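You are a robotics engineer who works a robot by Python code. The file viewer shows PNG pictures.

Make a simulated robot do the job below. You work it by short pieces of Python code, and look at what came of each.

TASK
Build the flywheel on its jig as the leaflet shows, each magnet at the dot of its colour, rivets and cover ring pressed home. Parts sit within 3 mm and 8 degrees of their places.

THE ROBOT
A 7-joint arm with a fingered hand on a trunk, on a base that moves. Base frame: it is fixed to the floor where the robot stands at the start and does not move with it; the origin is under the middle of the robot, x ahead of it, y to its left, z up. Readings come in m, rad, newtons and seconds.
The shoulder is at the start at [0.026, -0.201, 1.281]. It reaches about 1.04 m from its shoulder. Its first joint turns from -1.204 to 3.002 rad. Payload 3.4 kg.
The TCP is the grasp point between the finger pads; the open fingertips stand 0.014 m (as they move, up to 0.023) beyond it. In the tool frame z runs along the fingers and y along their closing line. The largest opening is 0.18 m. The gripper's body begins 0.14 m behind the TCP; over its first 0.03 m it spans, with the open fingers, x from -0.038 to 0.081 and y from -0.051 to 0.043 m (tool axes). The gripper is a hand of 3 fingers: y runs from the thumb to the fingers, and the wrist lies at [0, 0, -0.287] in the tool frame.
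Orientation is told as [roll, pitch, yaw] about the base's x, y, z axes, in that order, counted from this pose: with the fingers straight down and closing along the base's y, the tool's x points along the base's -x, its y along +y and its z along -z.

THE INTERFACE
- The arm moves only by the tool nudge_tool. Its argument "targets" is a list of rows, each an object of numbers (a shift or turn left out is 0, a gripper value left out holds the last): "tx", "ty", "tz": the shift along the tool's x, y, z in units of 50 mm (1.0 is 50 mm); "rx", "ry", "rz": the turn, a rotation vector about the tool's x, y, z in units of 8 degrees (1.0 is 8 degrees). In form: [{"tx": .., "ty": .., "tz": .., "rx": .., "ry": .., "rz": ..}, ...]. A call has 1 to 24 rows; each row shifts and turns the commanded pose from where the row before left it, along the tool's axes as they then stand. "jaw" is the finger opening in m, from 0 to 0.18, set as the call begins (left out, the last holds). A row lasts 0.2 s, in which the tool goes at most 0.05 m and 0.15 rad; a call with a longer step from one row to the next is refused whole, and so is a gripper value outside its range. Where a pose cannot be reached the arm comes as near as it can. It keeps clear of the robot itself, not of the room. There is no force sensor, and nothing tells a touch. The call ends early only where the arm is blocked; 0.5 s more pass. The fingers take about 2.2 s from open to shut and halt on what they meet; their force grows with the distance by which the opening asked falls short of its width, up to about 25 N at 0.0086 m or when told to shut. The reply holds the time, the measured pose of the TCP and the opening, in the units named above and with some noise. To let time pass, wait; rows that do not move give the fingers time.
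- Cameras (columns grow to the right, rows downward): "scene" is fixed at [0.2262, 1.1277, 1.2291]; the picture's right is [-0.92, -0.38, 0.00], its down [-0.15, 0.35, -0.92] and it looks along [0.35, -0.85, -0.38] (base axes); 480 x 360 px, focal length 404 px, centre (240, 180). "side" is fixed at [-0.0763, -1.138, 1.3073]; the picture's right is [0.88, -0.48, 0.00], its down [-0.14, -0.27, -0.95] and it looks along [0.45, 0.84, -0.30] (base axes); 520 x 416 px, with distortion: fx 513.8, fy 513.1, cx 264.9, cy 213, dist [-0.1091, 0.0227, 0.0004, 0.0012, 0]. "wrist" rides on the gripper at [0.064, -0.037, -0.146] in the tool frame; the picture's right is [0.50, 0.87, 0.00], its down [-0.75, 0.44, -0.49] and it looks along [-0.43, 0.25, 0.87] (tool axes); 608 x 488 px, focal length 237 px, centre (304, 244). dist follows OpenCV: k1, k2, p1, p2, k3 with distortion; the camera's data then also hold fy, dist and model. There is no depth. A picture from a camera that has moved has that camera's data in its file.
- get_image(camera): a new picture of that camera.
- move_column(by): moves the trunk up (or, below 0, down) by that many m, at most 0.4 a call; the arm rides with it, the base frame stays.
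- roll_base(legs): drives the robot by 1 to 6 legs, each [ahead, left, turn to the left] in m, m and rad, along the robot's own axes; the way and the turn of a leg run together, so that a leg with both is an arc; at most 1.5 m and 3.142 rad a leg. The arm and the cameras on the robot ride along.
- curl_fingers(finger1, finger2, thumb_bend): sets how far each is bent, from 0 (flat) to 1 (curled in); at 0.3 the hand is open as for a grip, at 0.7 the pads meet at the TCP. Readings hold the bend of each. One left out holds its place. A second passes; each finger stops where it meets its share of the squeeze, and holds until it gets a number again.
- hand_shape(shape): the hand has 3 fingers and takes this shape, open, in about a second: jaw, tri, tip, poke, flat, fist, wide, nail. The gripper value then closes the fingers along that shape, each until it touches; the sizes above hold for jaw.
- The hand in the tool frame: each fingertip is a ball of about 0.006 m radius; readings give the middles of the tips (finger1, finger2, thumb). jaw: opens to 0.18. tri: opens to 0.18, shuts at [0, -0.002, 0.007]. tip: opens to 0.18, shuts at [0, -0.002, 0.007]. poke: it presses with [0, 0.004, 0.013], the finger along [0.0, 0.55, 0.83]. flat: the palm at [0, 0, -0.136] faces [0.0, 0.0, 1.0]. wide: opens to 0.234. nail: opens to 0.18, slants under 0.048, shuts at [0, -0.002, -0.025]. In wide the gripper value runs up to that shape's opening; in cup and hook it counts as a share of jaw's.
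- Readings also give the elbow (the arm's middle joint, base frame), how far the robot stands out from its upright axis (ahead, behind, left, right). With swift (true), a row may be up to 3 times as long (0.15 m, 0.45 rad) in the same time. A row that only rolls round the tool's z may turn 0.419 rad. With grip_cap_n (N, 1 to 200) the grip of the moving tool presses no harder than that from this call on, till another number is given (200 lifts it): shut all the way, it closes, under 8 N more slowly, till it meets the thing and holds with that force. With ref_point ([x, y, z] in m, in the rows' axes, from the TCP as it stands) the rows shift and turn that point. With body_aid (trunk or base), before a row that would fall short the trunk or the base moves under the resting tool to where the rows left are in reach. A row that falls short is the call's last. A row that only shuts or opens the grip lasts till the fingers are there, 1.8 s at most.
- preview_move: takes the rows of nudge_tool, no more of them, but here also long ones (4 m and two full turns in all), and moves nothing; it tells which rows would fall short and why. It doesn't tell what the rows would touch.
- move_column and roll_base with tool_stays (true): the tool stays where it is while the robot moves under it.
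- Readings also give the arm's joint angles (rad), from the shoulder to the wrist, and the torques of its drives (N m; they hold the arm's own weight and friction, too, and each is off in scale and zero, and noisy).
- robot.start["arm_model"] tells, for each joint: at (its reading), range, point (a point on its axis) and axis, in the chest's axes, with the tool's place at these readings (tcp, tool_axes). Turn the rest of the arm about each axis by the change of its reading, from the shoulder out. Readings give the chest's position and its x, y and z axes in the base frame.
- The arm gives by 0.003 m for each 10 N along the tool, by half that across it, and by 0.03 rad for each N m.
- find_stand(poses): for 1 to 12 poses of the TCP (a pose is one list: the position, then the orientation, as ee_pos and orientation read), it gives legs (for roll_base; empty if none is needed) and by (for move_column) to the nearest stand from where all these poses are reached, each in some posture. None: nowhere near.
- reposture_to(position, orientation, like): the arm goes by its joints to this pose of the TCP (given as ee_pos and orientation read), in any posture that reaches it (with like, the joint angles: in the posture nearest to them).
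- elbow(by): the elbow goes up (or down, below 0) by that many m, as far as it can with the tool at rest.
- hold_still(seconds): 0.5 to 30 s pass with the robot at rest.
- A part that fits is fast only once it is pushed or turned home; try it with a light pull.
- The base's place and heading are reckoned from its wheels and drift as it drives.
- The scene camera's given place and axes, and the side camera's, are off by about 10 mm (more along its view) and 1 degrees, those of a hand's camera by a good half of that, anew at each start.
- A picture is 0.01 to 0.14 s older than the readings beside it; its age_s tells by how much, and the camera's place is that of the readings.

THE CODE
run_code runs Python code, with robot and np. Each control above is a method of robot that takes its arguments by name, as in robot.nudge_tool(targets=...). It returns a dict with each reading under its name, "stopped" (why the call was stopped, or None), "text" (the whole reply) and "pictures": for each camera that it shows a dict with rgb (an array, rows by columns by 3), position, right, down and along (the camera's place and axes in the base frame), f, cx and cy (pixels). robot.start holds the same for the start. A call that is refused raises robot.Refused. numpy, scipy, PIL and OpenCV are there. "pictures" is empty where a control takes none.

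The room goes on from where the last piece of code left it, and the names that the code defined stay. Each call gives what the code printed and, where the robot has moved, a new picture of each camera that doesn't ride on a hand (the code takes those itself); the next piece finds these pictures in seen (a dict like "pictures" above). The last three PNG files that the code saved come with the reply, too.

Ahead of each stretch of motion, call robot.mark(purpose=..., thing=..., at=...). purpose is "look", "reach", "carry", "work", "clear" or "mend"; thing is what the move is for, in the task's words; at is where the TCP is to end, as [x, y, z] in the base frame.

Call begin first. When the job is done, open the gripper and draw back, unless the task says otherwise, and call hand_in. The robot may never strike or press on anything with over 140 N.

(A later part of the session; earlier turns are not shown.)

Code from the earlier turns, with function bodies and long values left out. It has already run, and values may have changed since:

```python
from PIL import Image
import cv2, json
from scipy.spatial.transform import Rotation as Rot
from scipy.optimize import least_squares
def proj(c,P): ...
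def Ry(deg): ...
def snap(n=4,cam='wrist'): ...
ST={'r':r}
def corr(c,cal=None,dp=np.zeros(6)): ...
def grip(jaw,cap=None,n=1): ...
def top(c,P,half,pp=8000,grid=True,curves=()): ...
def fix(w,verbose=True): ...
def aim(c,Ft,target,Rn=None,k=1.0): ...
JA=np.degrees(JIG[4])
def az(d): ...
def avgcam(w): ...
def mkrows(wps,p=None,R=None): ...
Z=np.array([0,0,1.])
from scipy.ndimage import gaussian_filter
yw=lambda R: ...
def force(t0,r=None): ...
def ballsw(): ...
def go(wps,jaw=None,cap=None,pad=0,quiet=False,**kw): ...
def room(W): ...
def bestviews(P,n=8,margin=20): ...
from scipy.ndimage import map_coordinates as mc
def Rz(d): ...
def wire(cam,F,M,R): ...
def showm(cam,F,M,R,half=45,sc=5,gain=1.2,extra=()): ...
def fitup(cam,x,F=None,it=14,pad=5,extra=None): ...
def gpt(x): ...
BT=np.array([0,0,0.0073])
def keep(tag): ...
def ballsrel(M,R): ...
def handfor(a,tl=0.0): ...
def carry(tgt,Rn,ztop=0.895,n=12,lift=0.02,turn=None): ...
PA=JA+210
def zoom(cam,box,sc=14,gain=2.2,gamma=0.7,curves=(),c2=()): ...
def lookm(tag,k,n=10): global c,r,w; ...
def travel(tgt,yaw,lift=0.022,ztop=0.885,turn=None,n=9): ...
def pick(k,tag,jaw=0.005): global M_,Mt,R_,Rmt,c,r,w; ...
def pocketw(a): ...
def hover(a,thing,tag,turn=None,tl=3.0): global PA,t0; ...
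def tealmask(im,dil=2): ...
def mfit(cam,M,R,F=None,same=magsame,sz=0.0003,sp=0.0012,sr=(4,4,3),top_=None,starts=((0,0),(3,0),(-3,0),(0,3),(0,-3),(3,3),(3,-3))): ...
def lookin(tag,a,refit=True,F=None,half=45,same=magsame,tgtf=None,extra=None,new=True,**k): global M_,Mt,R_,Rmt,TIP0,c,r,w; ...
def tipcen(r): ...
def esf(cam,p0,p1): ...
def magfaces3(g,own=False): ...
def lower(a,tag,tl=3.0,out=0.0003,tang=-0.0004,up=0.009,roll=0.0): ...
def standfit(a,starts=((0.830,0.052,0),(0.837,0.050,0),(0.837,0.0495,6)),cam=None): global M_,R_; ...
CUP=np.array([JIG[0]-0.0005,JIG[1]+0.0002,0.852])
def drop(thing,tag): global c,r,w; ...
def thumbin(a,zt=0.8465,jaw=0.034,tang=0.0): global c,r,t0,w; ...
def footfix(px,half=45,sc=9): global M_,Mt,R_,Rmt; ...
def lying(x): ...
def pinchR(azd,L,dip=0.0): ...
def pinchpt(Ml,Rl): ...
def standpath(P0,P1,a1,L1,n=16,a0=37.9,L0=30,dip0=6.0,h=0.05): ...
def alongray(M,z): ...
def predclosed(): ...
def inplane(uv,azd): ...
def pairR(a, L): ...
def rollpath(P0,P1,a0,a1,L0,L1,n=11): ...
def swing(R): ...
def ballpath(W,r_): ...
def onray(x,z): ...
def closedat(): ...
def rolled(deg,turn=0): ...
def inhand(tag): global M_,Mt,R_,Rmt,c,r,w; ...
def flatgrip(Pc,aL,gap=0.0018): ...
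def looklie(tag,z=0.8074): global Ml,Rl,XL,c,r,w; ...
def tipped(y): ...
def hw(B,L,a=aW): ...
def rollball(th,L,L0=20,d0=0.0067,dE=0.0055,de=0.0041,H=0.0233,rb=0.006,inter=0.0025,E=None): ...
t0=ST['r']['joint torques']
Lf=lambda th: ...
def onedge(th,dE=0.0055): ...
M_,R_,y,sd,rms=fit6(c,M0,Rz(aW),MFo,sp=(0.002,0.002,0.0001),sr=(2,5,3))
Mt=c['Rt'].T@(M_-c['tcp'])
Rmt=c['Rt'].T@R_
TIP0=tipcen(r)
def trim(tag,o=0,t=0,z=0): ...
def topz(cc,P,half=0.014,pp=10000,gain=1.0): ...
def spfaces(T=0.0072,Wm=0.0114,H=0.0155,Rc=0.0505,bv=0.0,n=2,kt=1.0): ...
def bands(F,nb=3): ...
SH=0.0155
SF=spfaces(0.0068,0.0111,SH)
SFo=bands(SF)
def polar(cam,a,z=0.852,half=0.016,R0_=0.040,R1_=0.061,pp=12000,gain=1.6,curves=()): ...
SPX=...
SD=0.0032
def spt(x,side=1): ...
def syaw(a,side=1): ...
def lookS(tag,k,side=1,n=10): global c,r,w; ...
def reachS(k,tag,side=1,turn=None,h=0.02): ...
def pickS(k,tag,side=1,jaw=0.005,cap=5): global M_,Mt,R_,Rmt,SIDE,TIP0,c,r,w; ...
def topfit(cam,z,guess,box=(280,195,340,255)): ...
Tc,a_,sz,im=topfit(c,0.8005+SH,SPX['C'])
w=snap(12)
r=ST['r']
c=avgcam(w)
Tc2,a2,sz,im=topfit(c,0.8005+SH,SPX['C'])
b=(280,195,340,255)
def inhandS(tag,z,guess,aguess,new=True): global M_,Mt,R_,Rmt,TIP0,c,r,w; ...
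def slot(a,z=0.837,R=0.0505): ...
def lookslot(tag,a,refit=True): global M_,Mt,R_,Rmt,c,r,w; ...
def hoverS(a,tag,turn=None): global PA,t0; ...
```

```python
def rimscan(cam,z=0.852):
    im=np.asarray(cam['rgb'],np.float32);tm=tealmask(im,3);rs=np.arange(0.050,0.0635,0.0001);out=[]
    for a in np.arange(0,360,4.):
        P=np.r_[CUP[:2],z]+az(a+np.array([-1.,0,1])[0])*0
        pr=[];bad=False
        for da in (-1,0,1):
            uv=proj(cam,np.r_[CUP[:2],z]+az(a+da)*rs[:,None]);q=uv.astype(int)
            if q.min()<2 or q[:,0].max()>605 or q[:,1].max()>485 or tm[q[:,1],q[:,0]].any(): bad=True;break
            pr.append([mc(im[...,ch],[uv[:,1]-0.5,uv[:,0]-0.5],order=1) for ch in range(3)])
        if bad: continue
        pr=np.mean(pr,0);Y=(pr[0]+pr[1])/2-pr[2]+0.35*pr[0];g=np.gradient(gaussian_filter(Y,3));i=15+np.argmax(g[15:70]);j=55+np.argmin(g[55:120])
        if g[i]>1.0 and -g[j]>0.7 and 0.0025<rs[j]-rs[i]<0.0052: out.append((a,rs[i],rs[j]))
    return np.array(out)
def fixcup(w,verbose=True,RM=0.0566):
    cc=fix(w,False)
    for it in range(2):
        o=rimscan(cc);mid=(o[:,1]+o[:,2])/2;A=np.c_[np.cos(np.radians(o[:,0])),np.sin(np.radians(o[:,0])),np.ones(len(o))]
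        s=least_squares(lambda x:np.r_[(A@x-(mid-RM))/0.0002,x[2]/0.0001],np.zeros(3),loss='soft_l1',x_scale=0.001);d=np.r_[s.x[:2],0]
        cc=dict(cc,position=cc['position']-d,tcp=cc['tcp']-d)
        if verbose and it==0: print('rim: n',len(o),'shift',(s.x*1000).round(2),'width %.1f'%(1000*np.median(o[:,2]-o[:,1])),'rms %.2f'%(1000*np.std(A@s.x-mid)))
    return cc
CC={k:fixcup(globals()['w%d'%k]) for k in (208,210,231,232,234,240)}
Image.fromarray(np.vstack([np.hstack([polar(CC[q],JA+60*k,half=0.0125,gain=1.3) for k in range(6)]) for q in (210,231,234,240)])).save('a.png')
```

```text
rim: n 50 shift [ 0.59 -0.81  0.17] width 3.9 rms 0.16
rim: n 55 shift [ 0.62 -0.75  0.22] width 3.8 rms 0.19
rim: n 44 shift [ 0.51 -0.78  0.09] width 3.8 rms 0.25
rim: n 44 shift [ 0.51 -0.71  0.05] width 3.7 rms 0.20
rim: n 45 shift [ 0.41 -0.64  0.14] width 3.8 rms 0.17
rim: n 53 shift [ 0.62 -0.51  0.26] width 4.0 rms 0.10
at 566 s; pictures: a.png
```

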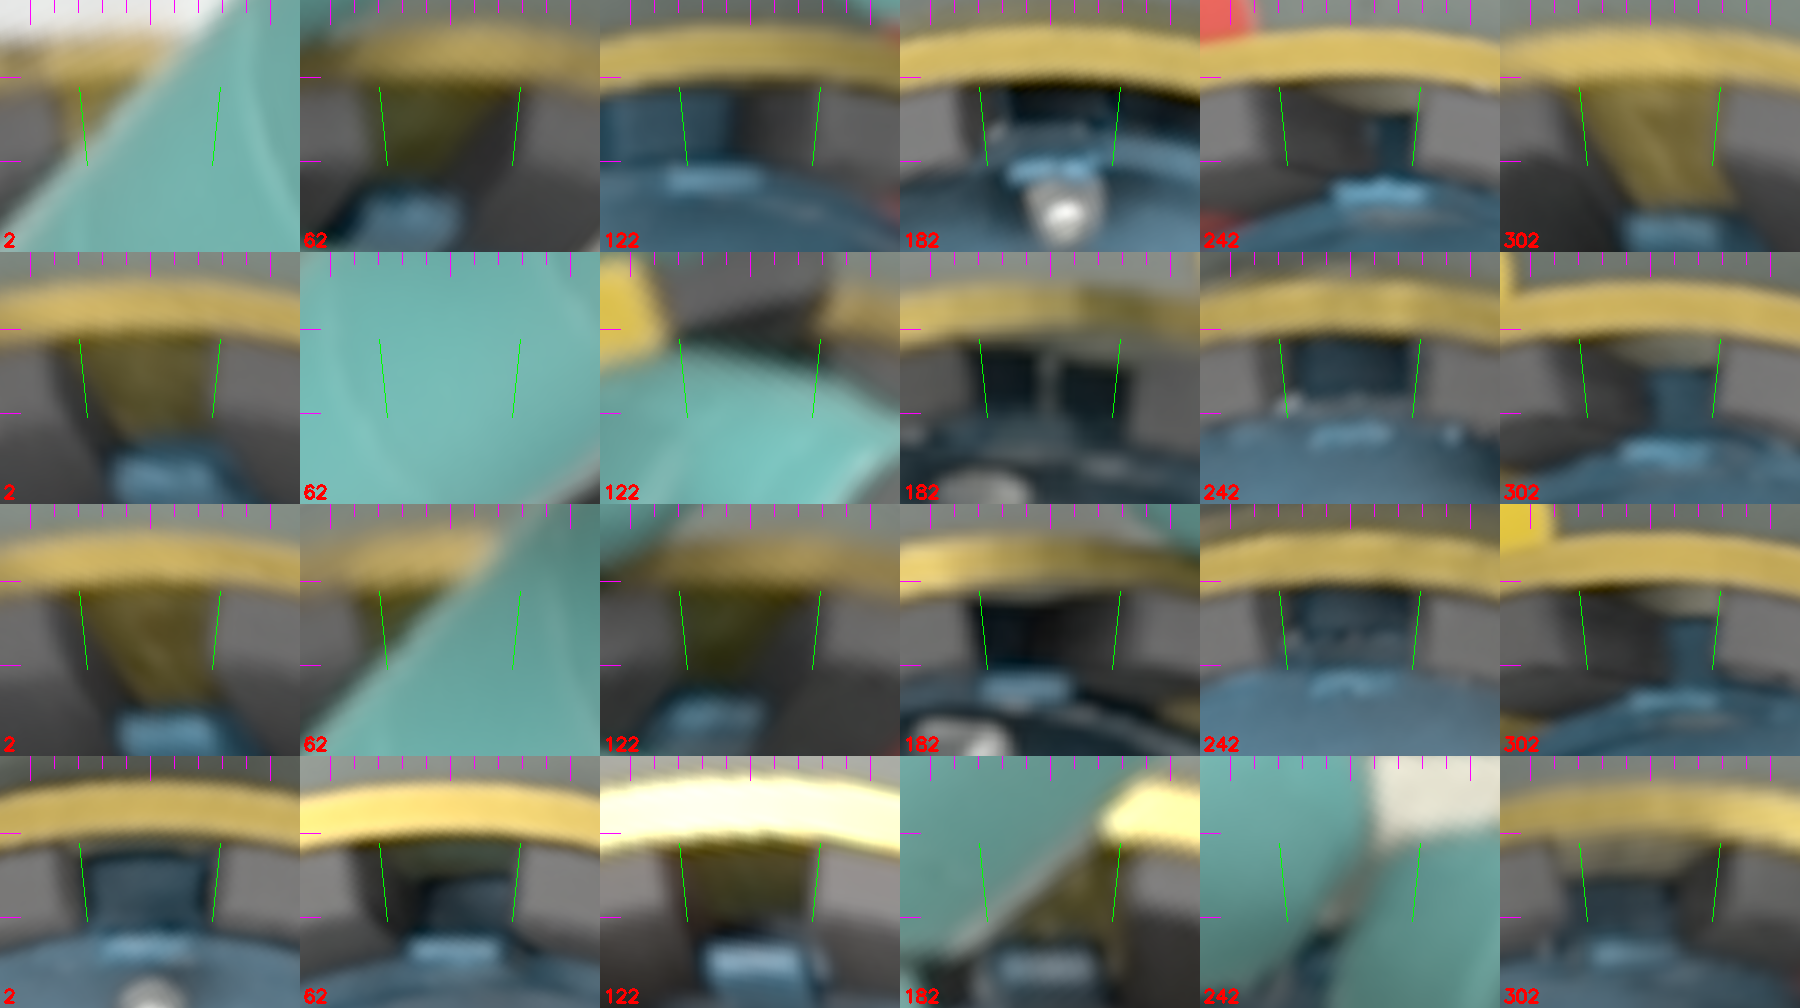

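```python
def topfit(cam,z,guess,a0=None,endside=0):
    pp=20000;half=0.010;P=np.array([guess[0],guess[1],z]);im=top(cam,P,half,pp,grid=False).astype(np.float32);n=im.shape[0]
    v=im[...,2];ref=np.percentile(v[n//2-50:n//2+50,n//2-50:n//2+50],80);warm=im[...,0]-im[...,2]
    m=((v>0.82*ref)&(warm>0.02*ref)&(warm<0.25*ref))
    yy,xx=np.mgrid[0:n,0:n];X=half-(yy+0.5)/pp;Y=half-(xx+0.5)/pp
    if a0 is not None: m&=(np.abs(X*az(a0)[0]+Y*az(a0)[1])<0.0055)&(np.abs(-X*az(a0)[1]+Y*az(a0)[0])<0.0078)
    m=cv2.morphologyEx(m.astype(np.uint8),cv2.MORPH_OPEN,np.ones((45,45),np.uint8)*0+cv2.getStructuringElement(cv2.MORPH_ELLIPSE,(45,45)));k,lab,st,cen=cv2.connectedComponentsWithStats(m);j=1+np.argmax(st[1:,4]);s=lab==j
    Q=np.c_[P[0]+X[s],P[1]+Y[s]];mu=Q.mean(0);ev,V=np.linalg.eigh(np.cov(Q.T));im[cv2.morphologyEx(s.astype(np.uint8),cv2.MORPH_GRADIENT,np.ones((2,2)))>0]=(255,0,255)
    sz=np.sqrt(12*ev);a_=np.degrees(np.arctan2(V[1,0],V[0,0]))
    if a0 is not None:
        a_=a0+(a_-a0+90)%180-90;mu=mu+az(a_+90)[:2]*endside*max(0,min(0.0012,0.0101-sz[1]))/2
    return np.r_[mu,z],a_,sz,im.astype(np.uint8)
ST_={0:0.0011,1:0.0009,2:0.0006,3:-0.0003,4:-0.0004,5:0.0006}
def slot(a,z=0.837,R=0.0504): return np.r_[CUP[:2]+az(a)[:2]*R+az(a+90)[:2]*ST_[int(round((a-JA)/60))%6],z]
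def azof(R_): return np.degrees(np.arctan2(R_[1,0],R_[0,0]))
def endsideof(R_): 
    B=ballsw()-c['tcp'];y=B@R_[:,1];return np.sign(y[np.argmax(np.abs(y-np.median(y)))]-np.median(y))
def inhandS(tag,z,guess,aguess,new=True):
    global w,c,r,Mt,Rmt,M_,R_,TIP0
    if new: w=snap(12);r=ST['r'];c=avgcam(w);keep(tag)
    Tc,a_,sz,im=topfit(c,z,guess,aguess,endsideof(Rz(aguess)));M_=Tc-Z*SH;R_=Rz(a_)
    Mt=c['Rt'].T@(M_-c['tcp']);Rmt=c['Rt'].T@R_;TIP0=tipcen(r);print('in hand',Mt.round(4),'yaw-a %.1f'%((yw(c['Rt'])-a_)%360),(sz*1000).round(1),ballsrel(M_,R_).tolist())
    b=(280,195,340,255);Image.fromarray(np.hstack([zoom(c,b,12,1.1),zoom(c,b,12,1.1,curves=wire(c,SF,M_,R_))])).save('a.png')
def lookslot(tag,a,refit=True,new=True):
    global w,c,r,Mt,Rmt,M_,R_
    if new: w=snap(12);r=ST['r'];c=fixcup(w,False);keep(tag)
    M_=c['tcp']+c['Rt']@Mt;R_=c['Rt']@Rmt;T=M_+R_[:,2]*SH
    if refit:
        a0=azof(R_);Tc,a_,sz,im=topfit(c,T[2],T,a0,endsideof(R_));da=a_-a0;print('moved in hand',((Tc-T)@R_*1000).round(1),round(da,1),(sz*1000).round(1))
        if np.linalg.norm(Tc-T)<0.003 and 0.008<sz[1]<0.0115: R_=Rz(da)@R_;M_=Tc-R_[:,2]*SH;Mt=c['Rt'].T@(M_-c['tcp']);Rmt=c['Rt'].T@R_
    e=(M_-slot(a))@Rz(a);rv=np.degrees(Rot.from_matrix(Rz(a).T@R_).as_rotvec())
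    print('foot (out,tang,up)',(e*1000).round(1),'turn',rv.round(1),'balls over rim',((ballsw()[:,2]-0.852)*1000).round(1),'F',(force(t0)@Rz(a)).round(1),r['fingertips'])
    b=(275,180,345,250);sl=[slot(a,0.852)+np.vstack([SF[0][0],SF[0][0][:1]])*[1,1,0]@Rz(a).T]
    Image.fromarray(np.hstack([zoom(c,b,11,1.3),zoom(c,b,11,1.3,curves=wire(c,SF,M_,R_),c2=sl)])).save('a.png');return e,rv
w,c,r=w239,c239,r239;inhandS(239,0.8005+SH,Tc2,148,new=False)
w,r=w240,r240;c=CC[240];c240=c;lookslot(240,PA,new=False)
```

```text
in hand [-0.003   0.0001  0.0192] yaw-a 303.5 [5.4 9.4] [[-2.2, 10.3, 12.8], [7.4, -1.0, 13.5], [-8.6, -3.0, 12.2]]
moved in hand [-0.4 -1.  -0. ] 4.6 [5.2 9.5]
foot (out,tang,up) [-1.3 -1.3 20.1] turn [-0.1 -0.   2.7] balls over rim [18.5 18.7 17.4] F [0. 0. 0.] [[0.0058, 0.0028, 0.0058], [-0.008, 0.0057, 0.0057], [-0.0008, -0.0088, 0.007]]
at 566 s; pictures: a.png
```

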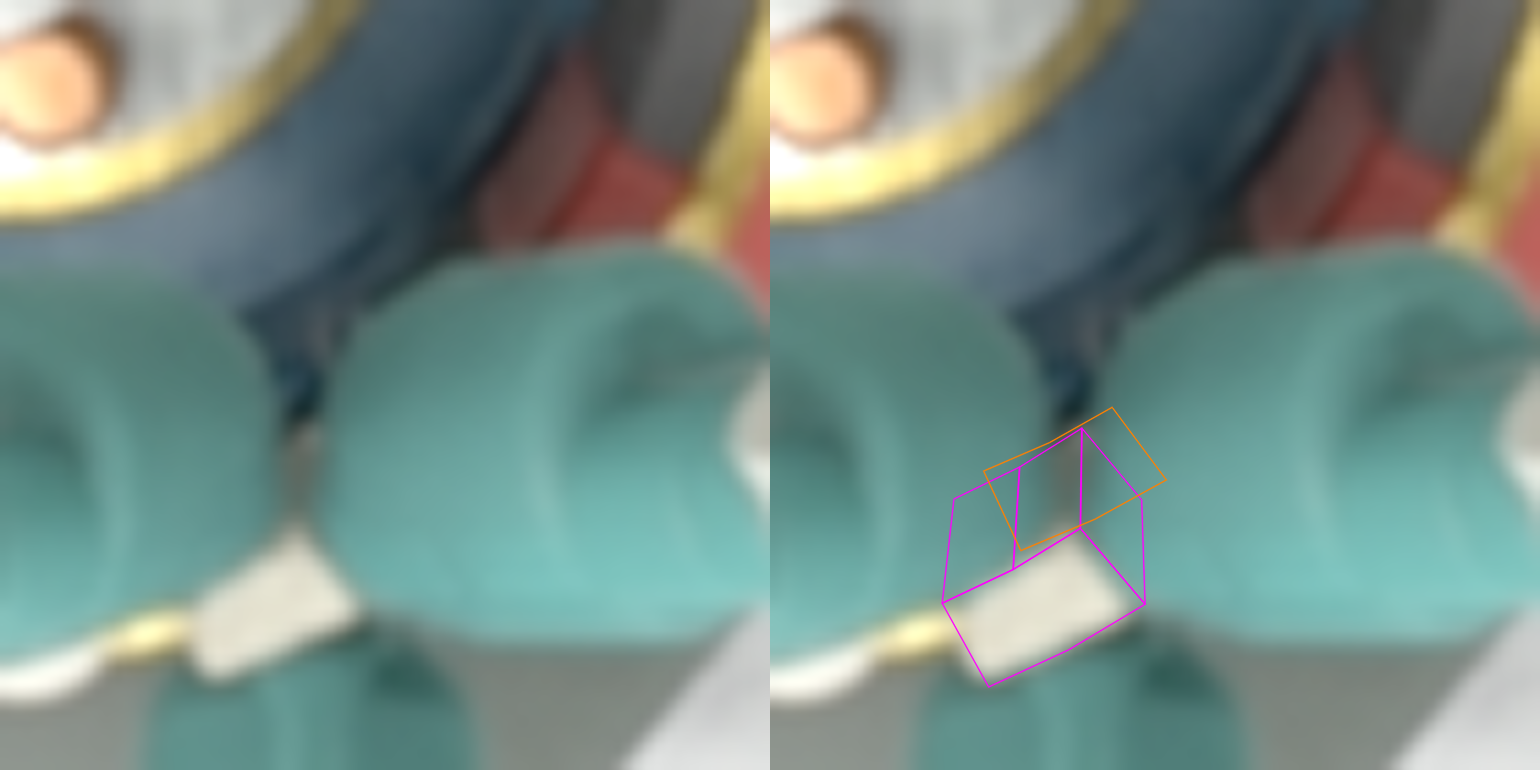

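```python
def toslot(tag,z,k=1.0,kyaw=0.6,refit=True,pre=None):
    rv=np.degrees(Rot.from_matrix(Rz(PA).T@R_).as_rotvec());Rn=Rz(-rv[2]*kyaw)@ST['R'];t1=aim(c,Mt,slot(PA,z),Rn);t1[:2]=(ST['p']+ST['R']@Mt-Rn@Mt)[:2]*(1-k)+t1[:2]*k;pA=ST['p'].copy()
    W=[(np.r_[t1[:2],pA[2]+(t1[2]-pA[2])*s],Rn) for s in ((0.5,1) if pre is None else pre)];go(W,quiet=True);return lookslot(tag,PA,refit)
e,rv=toslot(241,0.8535)
```

```text
moved in hand [0.  0.3 0. ] 0.8 [5.2 9.2]
foot (out,tang,up) [-0.3  0.3 15.9] turn [-0.1 -0.   2. ] balls over rim [14.3 14.5 13.2] F [ 0.2 -0.1 -0.1] [[0.0058, 0.0028, 0.0058], [-0.008, 0.0057, 0.0057], [-0.0008, -0.0088, 0.007]]
at 567 s; pictures: scene, side, a.png
```

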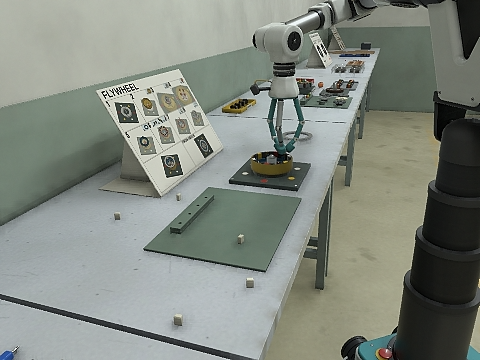

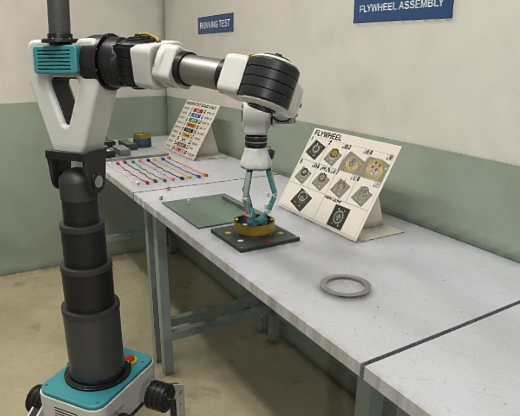

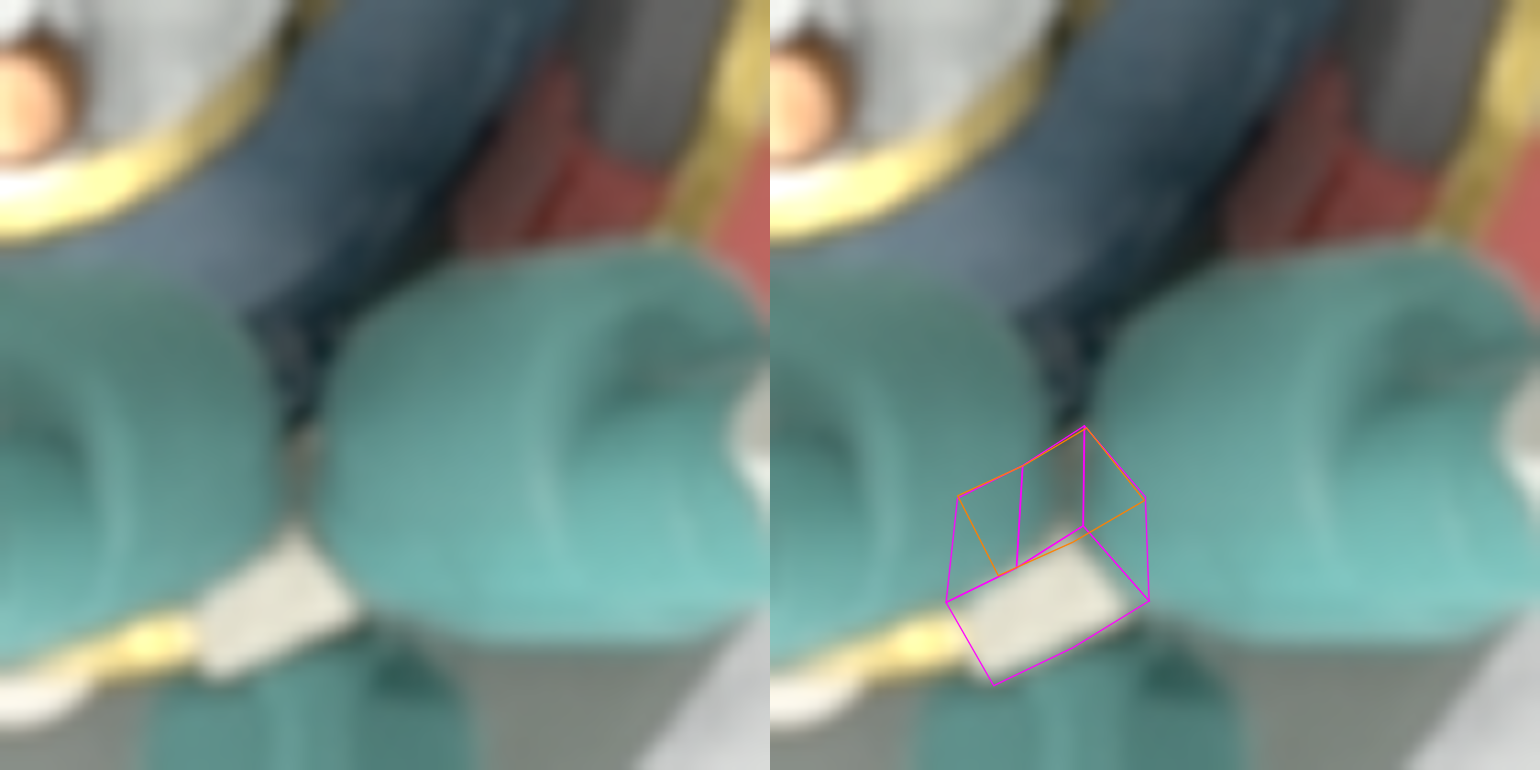

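```python
pA=ST['p'].copy();go([(pA-Z*d,None) for d in (0.002,0.0045,0.0078)],quiet=True);e,rv=lookslot(242,PA,refit=False)
```

```text
foot (out,tang,up) [-1.5  1.  10.2] turn [ 0.2 -0.2  2.1] balls over rim [9.6 8.3 7.4] F [0.3 0.4 2.6] [[0.0061, 0.0033, 0.0049], [-0.0084, 0.0035, 0.0062], [-0.0008, -0.0088, 0.007]]
at 568 s; pictures: scene, side, a.png
```

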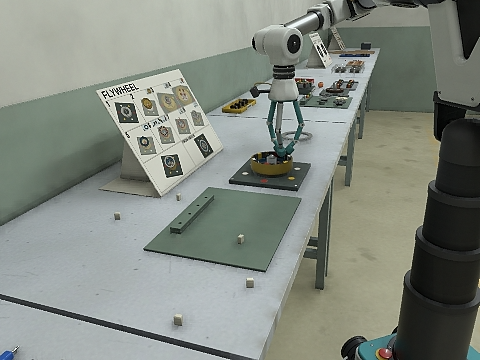

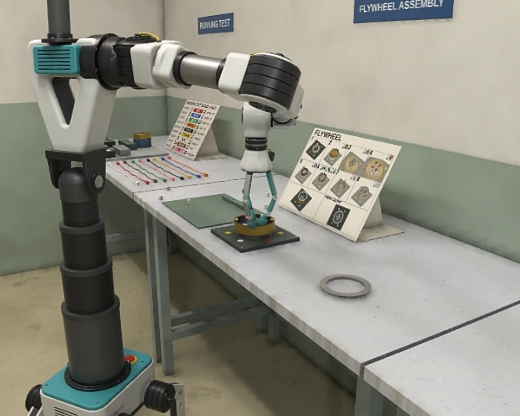

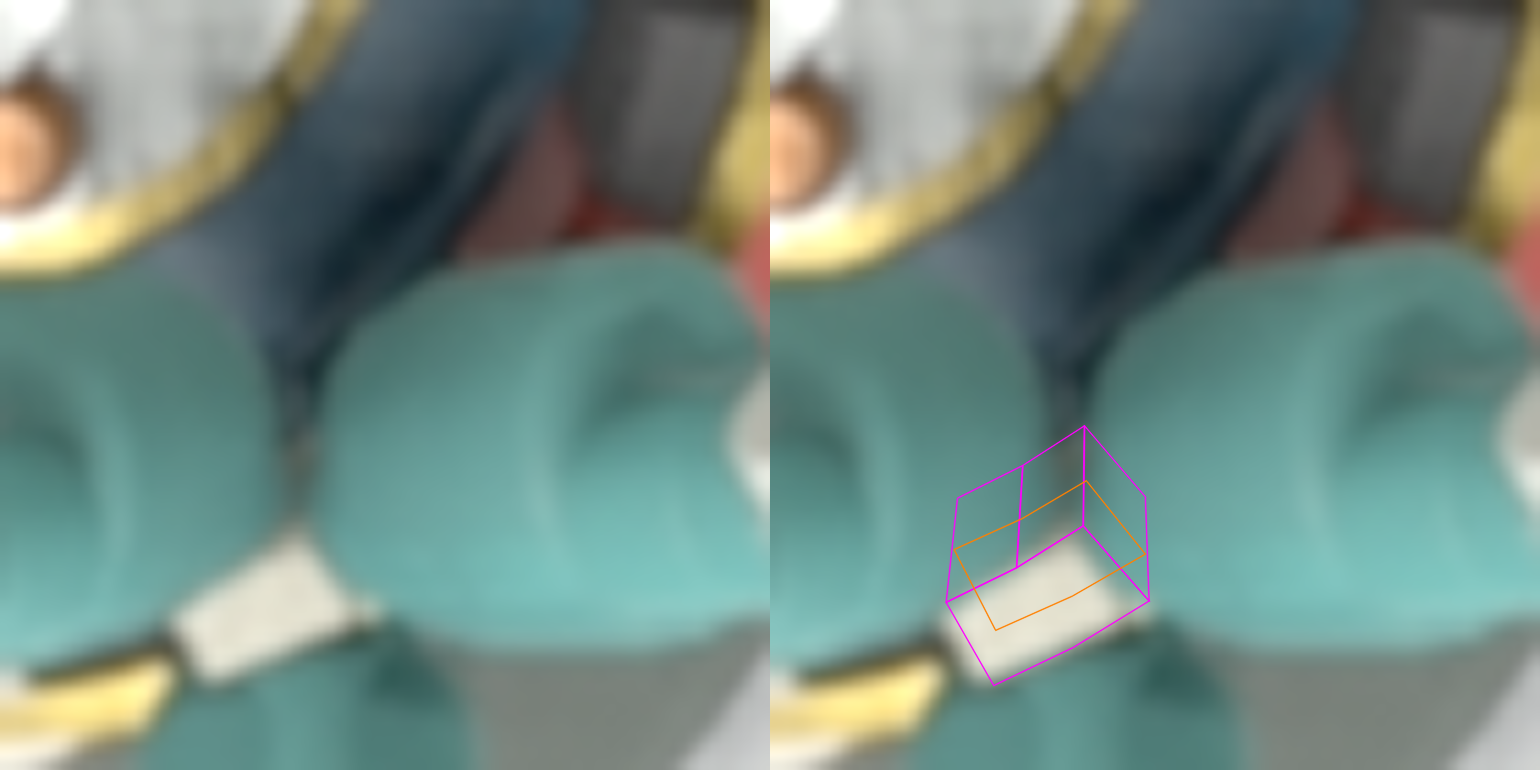

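```python
pA=ST['p'].copy();d_=az(PA)*0.0019-az(PA+90)*0.0008
go([(pA+Z*0.002+d_*0.7,None),(pA+Z*0.002+d_,None),(pA+d_,None),(pA+d_-Z*0.0012,None)],quiet=True);e,rv=lookslot(243,PA,refit=False)
```

```text
foot (out,tang,up) [0.7 0.  8.8] turn [0.3 0.  2. ] balls over rim [8.2 6.9 6.1] F [0.4 0.9 7.3] [[0.0061, 0.0033, 0.0049], [-0.0084, 0.0035, 0.0062], [-0.0008, -0.0088, 0.007]]
at 569 s; pictures: scene, side, a.png
```

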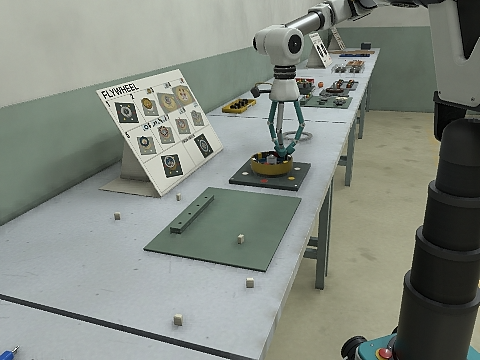

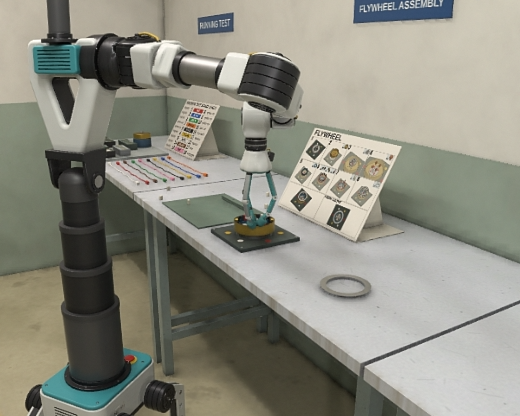

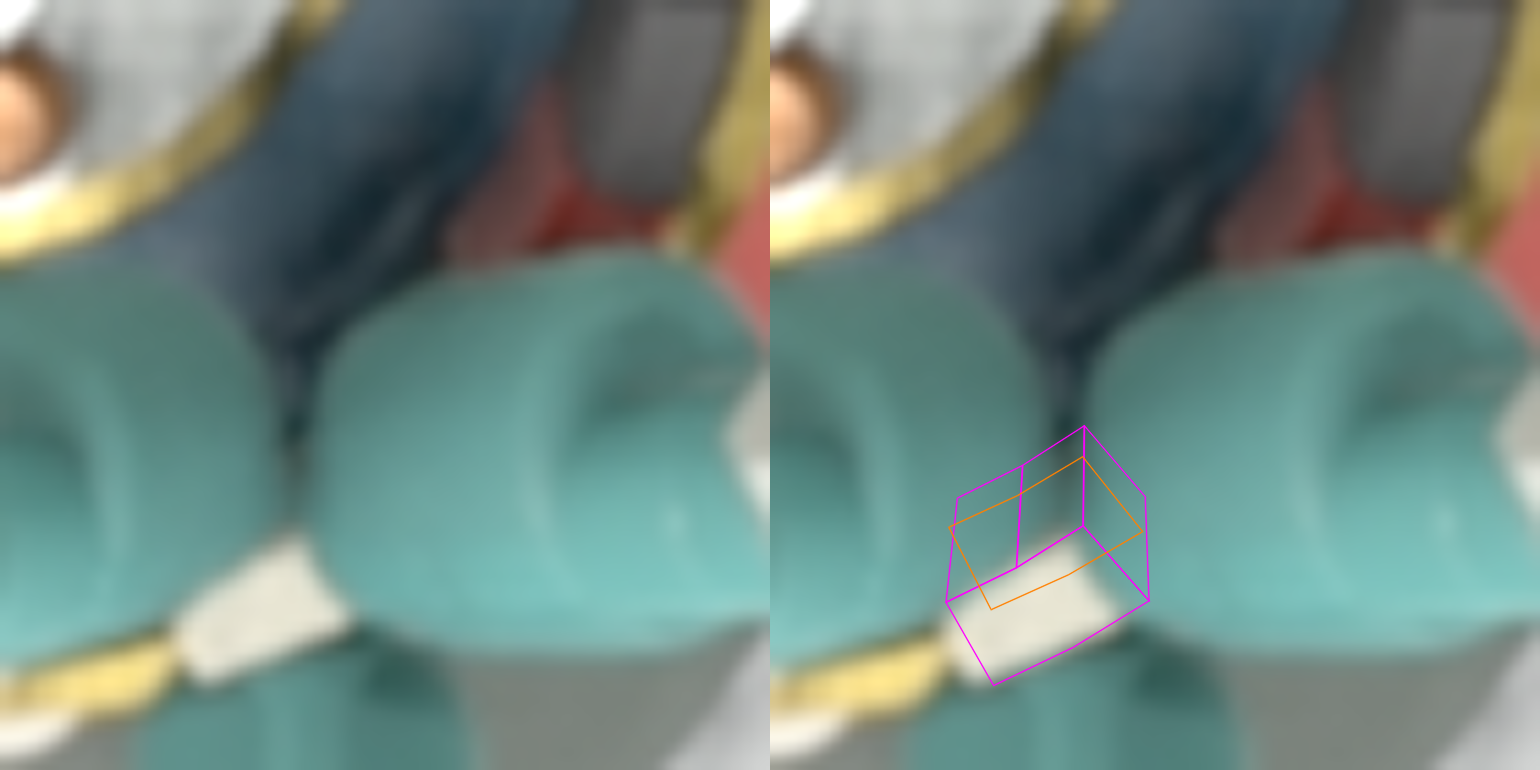

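```python
def seatfit(a,cam=None,zs=None):
    cam=c if cam is None else cam
    b=proj(cam,slot(a,0.853))[0].astype(int);b=(b[0]-35,b[1]-35,b[0]+35,b[1]+35)
    Image.fromarray(np.hstack([zoom(cam,b,11,1.2),zoom(cam,b,11,1.2,curves=wire(cam,SF,slot(a),Rz(a)))])).save('a.png')
def letgoS(tag,up=0.002,jaw=0.022):
    global w,c,r
    robot.mark(purpose='clear',thing='spacer',at=list(ST['p']+Z*up))
    go([(ST['p']+Z*up,None)],jaw=jaw,cap=8,quiet=True,pad=2)
    w=snap(12);r=ST['r'];c=fixcup(w,False);keep(tag);print(r['fingertips'],(force(t0)@Rz(PA)).round(1),((ballsw()[:,2]-0.852)*1000).round(1));seatfit(PA)
letgoS(244,0.0025)
```

```text
[[0.0122, 0.0065, 0.0062], [-0.0141, 0.0083, 0.0074], [-0.0002, -0.0162, 0.0075]] [-0.5 -0.4  0. ] [7.7 6.4 6.3]
at 570 s; pictures: scene, side, a.png
```

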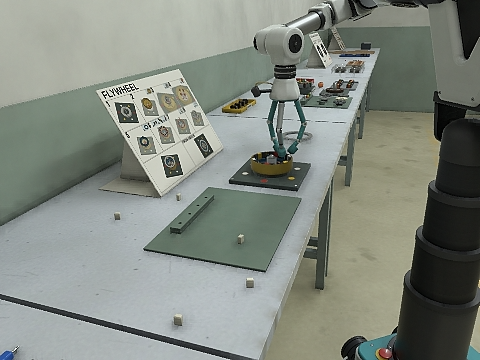

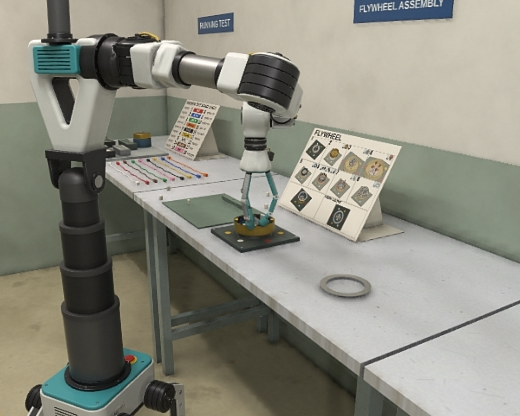

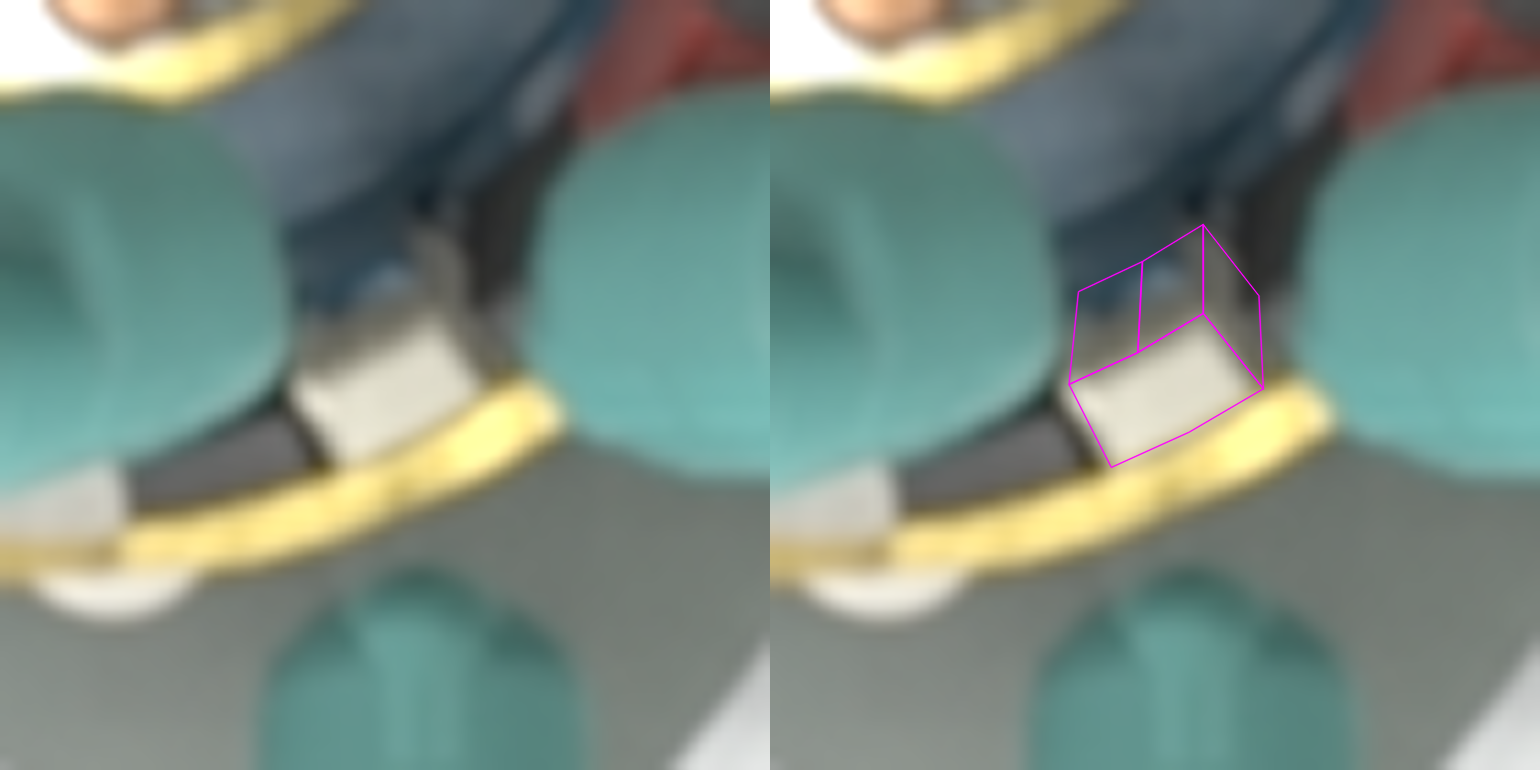

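```python
P=np.array([0.7245,0.3475,0.8085]);bv=bestviews(P,60,25);good=[]
for d,k,u,v in bv:
    im=globals()[k]['rgb'][v-14:v+14,u-14:u+14]
    if tealmask(im,0).mean()<0.02 and all(abs(u-g[2])+abs(v-g[3])>12 for g in good): good.append((d,k,u,v))
print(good[:10]);ims=[]
for d,k,u,v in good[:6]:
    cc=corr(globals()[k]);out=[]
    for fl in (0,180):
        x,rms=fitup(cc,[0.7245,0.3475,0.8005,fl],SFo,it=8,pad=3);out.append((round(rms,2),np.round(x,4).tolist()))
    print(k,out);ims.append(np.vstack([topz(cc,np.array(out[0][1][:3])+Z*SH,0.012,12000),showm(cc,SF,np.array(out[0][1][:3]),Rz(out[0][1][3]),16,9,1.0)]))
Image.fromarray(np.hstack(ims)).save('a.png')
```

```text
[(0.189, 'w189', 450, 232), (0.216, 'w43', 381, 330), (0.222, 'w203', 557, 201), (0.236, 'w201', 544, 192), (0.237, 'w39', 273, 354), (0.241, 'w21', 192, 333), (0.25, 'w42', 326, 331), (0.262, 'w20', 201, 317), (0.271, 'w41', 266, 321), (0.287, 'w23', 223, 312)]
w189 [(np.float64(6.74), [0.7224, 0.3511, 0.8005, 4.2437]), (np.float64(5.56), [0.7234, 0.3487, 0.8005, 179.6302])]
w43 [(np.float64(4.73), [0.7243, 0.3478, 0.8005, 5.2714]), (np.float64(4.42), [0.7241, 0.3478, 0.8005, 184.6426])]
w203 [(np.float64(3.33), [0.7221, 0.346, 0.8005, 5.312]), (np.float64(3.16), [0.722, 0.3458, 0.8005, 184.8])]
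w201 [(np.float64(3.58), [0.7245, 0.3465, 0.8005, 6.1984]), (np.float64(3.34), [0.7244, 0.3464, 0.8005, 185.794])]
w39 [(np.float64(4.75), [0.7245, 0.3475, 0.8005, 0.0]), (np.float64(3.96), [0.7246, 0.3475, 0.8005, 188.2111])]
w21 [(np.float64(3.54), [0.7236, 0.3478, 0.8005, 2.1042]), (np.float64(3.24), [0.7235, 0.3476, 0.8005, 176.5757])]
at 570 s; pictures: a.png
```

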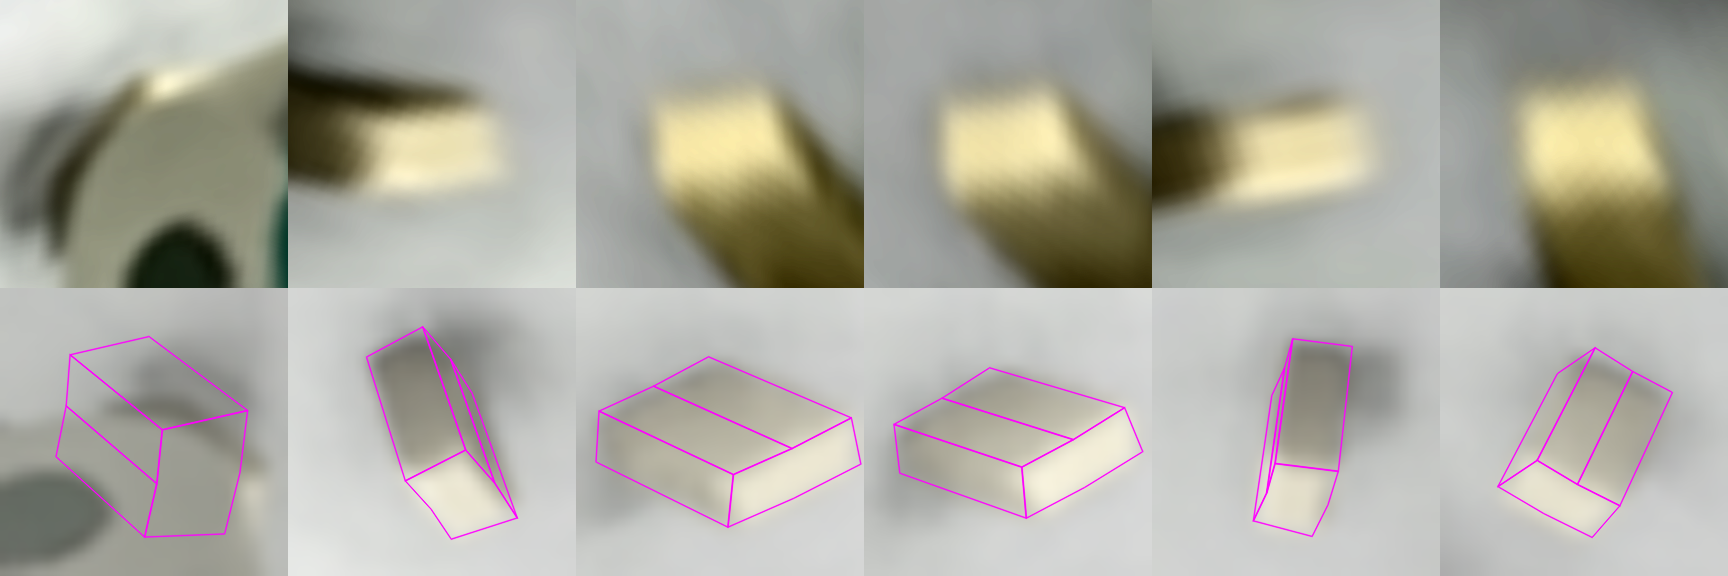

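```python
SPX['E']=[0.7238,0.3472,0.8005,185.]
def syaw(a,side=1): return a+(301 if side>0 else 121)
def spt(x,side=1): return np.array(x[:3])+az(x[3]+90)*0.0026*side+Z*(SH-SD)
def pickS(k,tag,side=1,jaw=0.005,cap=5):
    global SIDE
    x=SPX[k];Rn=Ry(syaw(x[3],side));tgt=aim(c,BT,spt(x,side),Rn);tgt[2]=aim(c,BT,spt(x,side),Rn,k=0.4)[2];pA=ST['p'].copy();h=pA[2]-tgt[2];SIDE=side
    go([(np.r_[tgt[:2],pA[2]-0.4*h],Rn),(np.r_[tgt[:2],pA[2]-0.82*h],None),(tgt,None)],quiet=True)
    def err():
        x,e=lookS(tag,k,side);cen=(ballsw().mean(0)-spt(x,side))@Rz(x[3]);print('balls middle',(cen*1000).round(1));return x,cen
    x,e=err()
    if abs(e[0])>0.0015 or abs(e[1])>0.0016 or not -0.0014<e[2]<0.0009:
        go([(ST['p']-Rz(x[3])@e,None)],quiet=True);x,e=err()
        if e[2]>0.0013 or np.abs(e[:2]).max()>0.0022: print('NOT CLOSED');return
    grip(jaw,cap);inhandS(tag+1,x[2]+SH,ballsw().mean(0)-az(x[3]+90)*0.0026*side,x[3])
reachS('F',245,side=-1,turn=45)
```

```text
17 rows leaf 0.145 low 0.980
t 575.3 pos [0.8059 0.4835 0.8401] err mm [-2.1  0.1  0. ] rot err deg [0.34 0.39 0.25] w 0.0234 q [ 1.46  0.53 -1.89  0.74 -1.35  1.23 -1.55] stopped None
F [  0.8066   0.4819   0.8005 112.565 ] rms 4.2 tcp-grip (out,tang,up) [ 1.9  1.5 19. ] yaw err -4.4 balls [[1.0, -18.2, 31.7], [-12.9, 9.3, 32.6], [16.7, 5.4, 32.8]]
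at 575 s; pictures: scene, side, a.png
```

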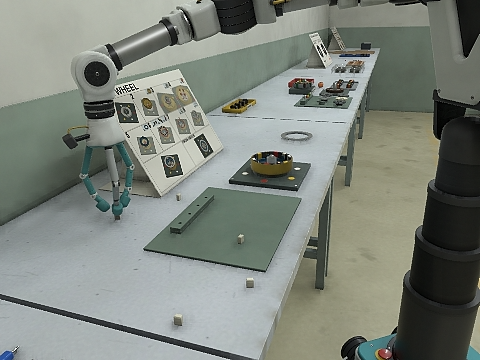

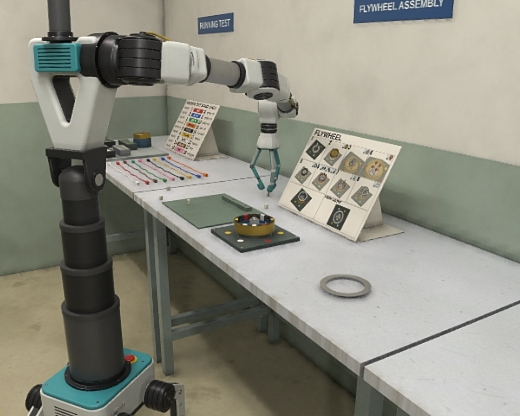

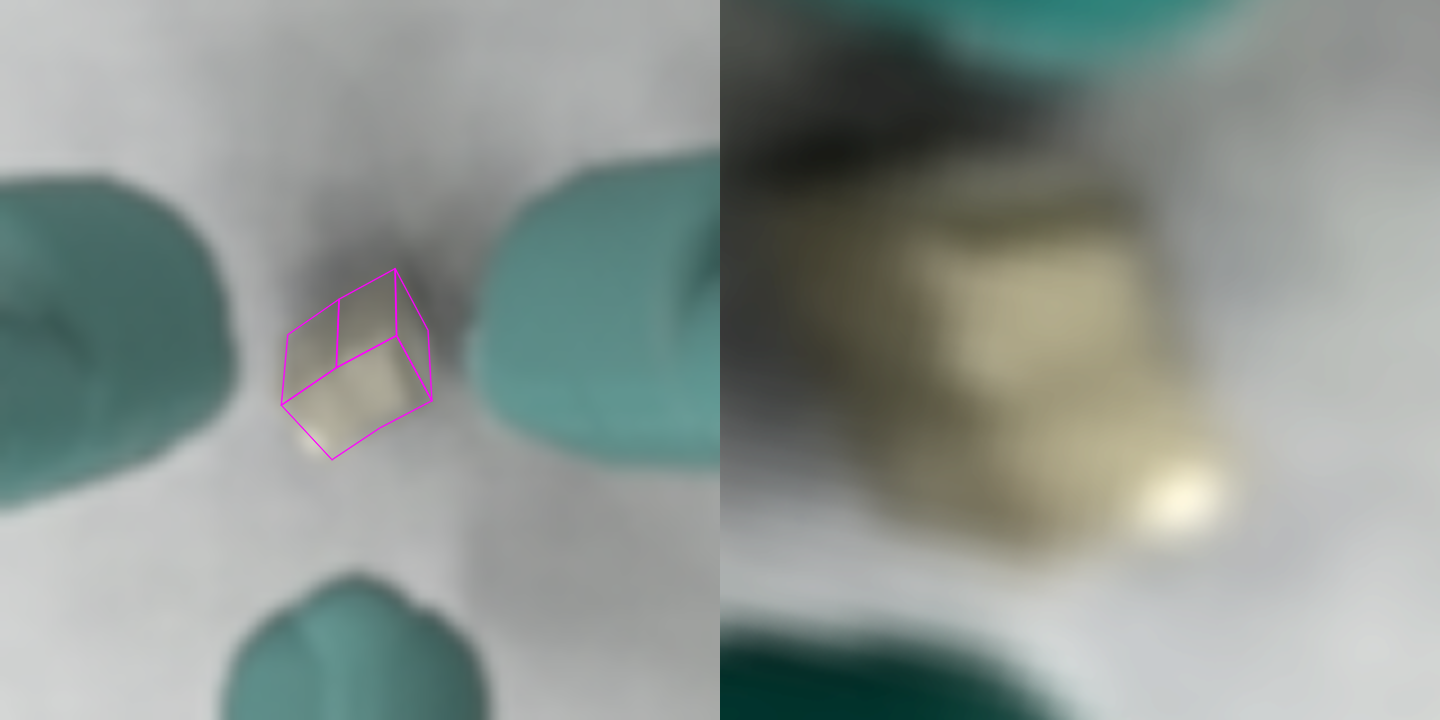

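```python
SPX['F']=[0.8057,0.4824,0.8005,109.]
pickS('F',246,side=-1)
```

```text
F [  0.8052   0.4813   0.8005 109.9175] rms 4.8 tcp-grip (out,tang,up) [ 1.1 -0.8  0.5] yaw err -0.8 balls [[1.2, -20.6, 13.3], [-14.3, 6.0, 14.2], [15.4, 4.0, 14.2]]
balls middle [ 0.8 -0.9  1.6]
F [  0.8054   0.4822   0.8005 109.6213] rms 4.8 tcp-grip (out,tang,up) [ 0.3 -0.1 -1.6] yaw err -0.6 balls [[0.5, -19.9, 11.3], [-15.2, 6.6, 12.1], [14.6, 4.7, 12.1]]
balls middle [-0.  -0.2 -0.5]
t 578.7 pos [0.8074 0.4837 0.8191] err mm [-1.2  2.2  0.2] rot err deg [ 0.09 -0.07  0.17] w 0.0062 q [ 1.42  0.51 -1.89  0.7  -1.35  1.2  -1.58] stopped None
tips [[0.0053, 0.0024, 0.0058], [-0.0067, 0.0042, 0.0053], [-0.0002, -0.0065, 0.0054]] [0.7, 0.7, 0.69]
in hand [-0.0053 -0.002   0.018 ] yaw-a 115.5 [3.6 7.8] [[0.6, -11.4, 12.2], [-6.2, -1.4, 12.7], [6.2, -2.6, 12.6]]
at 579 s; pictures: scene, side, a.png
```

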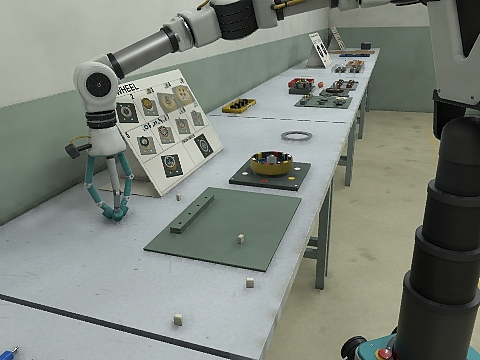

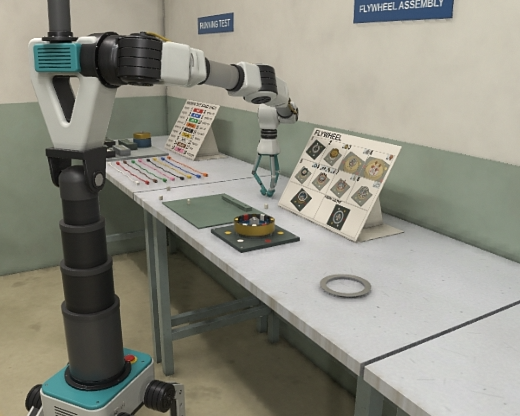

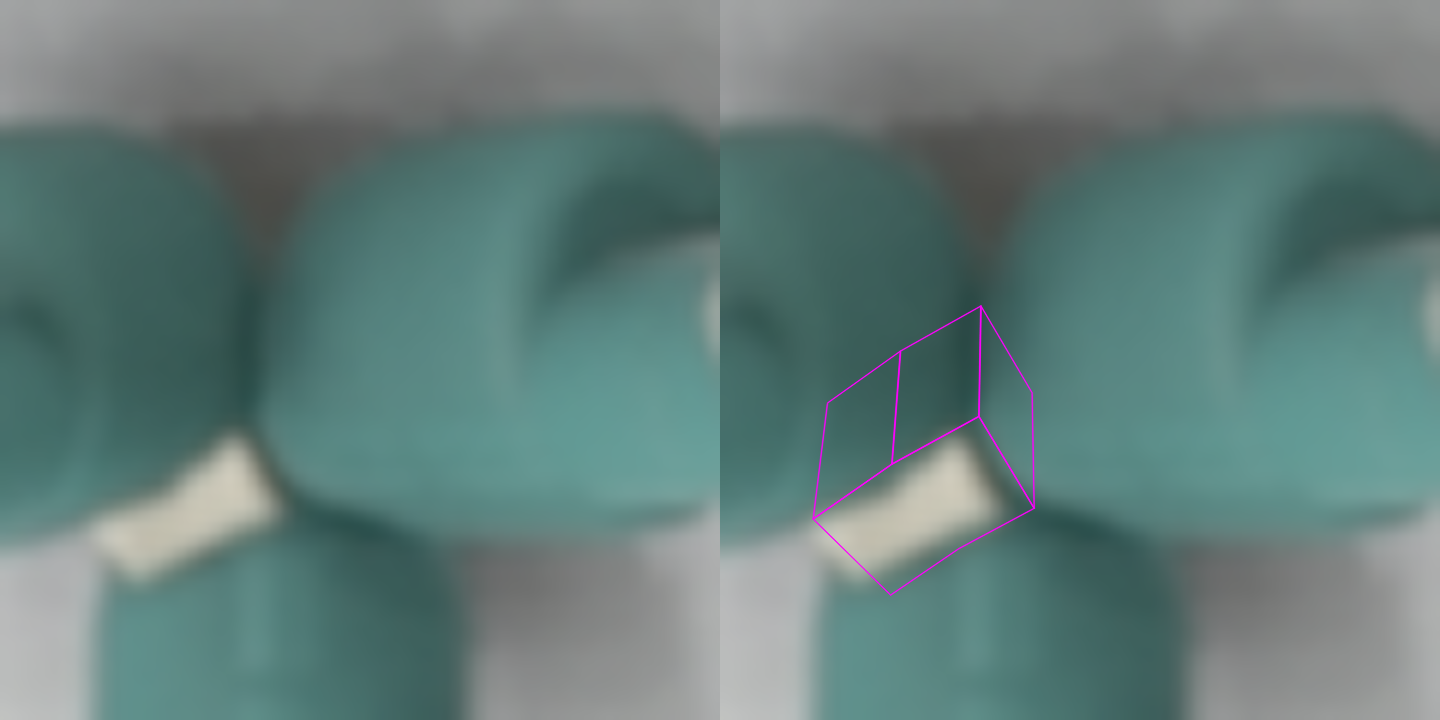

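```python
print(force(r246['joint torques']),r246['fingertips'],c246['tcp'],c['tcp'],force(r236['joint torques'],r237),force(r236['joint torques'],r239))
ws=snap(14,'scene');wd=snap(14,'side')
big=lambda im,x,y,h=20:np.asarray(Image.fromarray(np.clip(im[y-h:y+h,x-h:x+h]*1.3,0,255).astype(np.uint8)).resize((720,720),Image.BICUBIC))
Image.fromarray(np.hstack([big(ws['rgb'],116,213),big(wd['rgb'],268,190)])).save('a.png')
b=(270,195,330,255);Image.fromarray(np.hstack([zoom(c246,b,12,1.5),zoom(c,b,12,2.2)])).save('b.png')
```

```text
[ 0.4 -0.2  0.3] [[0.0149, 0.0085, 0.0068], [-0.0159, 0.0086, 0.0059], [0.0008, -0.0161, 0.0059]] [0.8078 0.4834 0.8185] [0.8079 0.4832 0.8185] [-0.1  0.1 -1.5] [ 0.1  0.2 -0.9]
at 579 s; pictures: a.png, b.png
```

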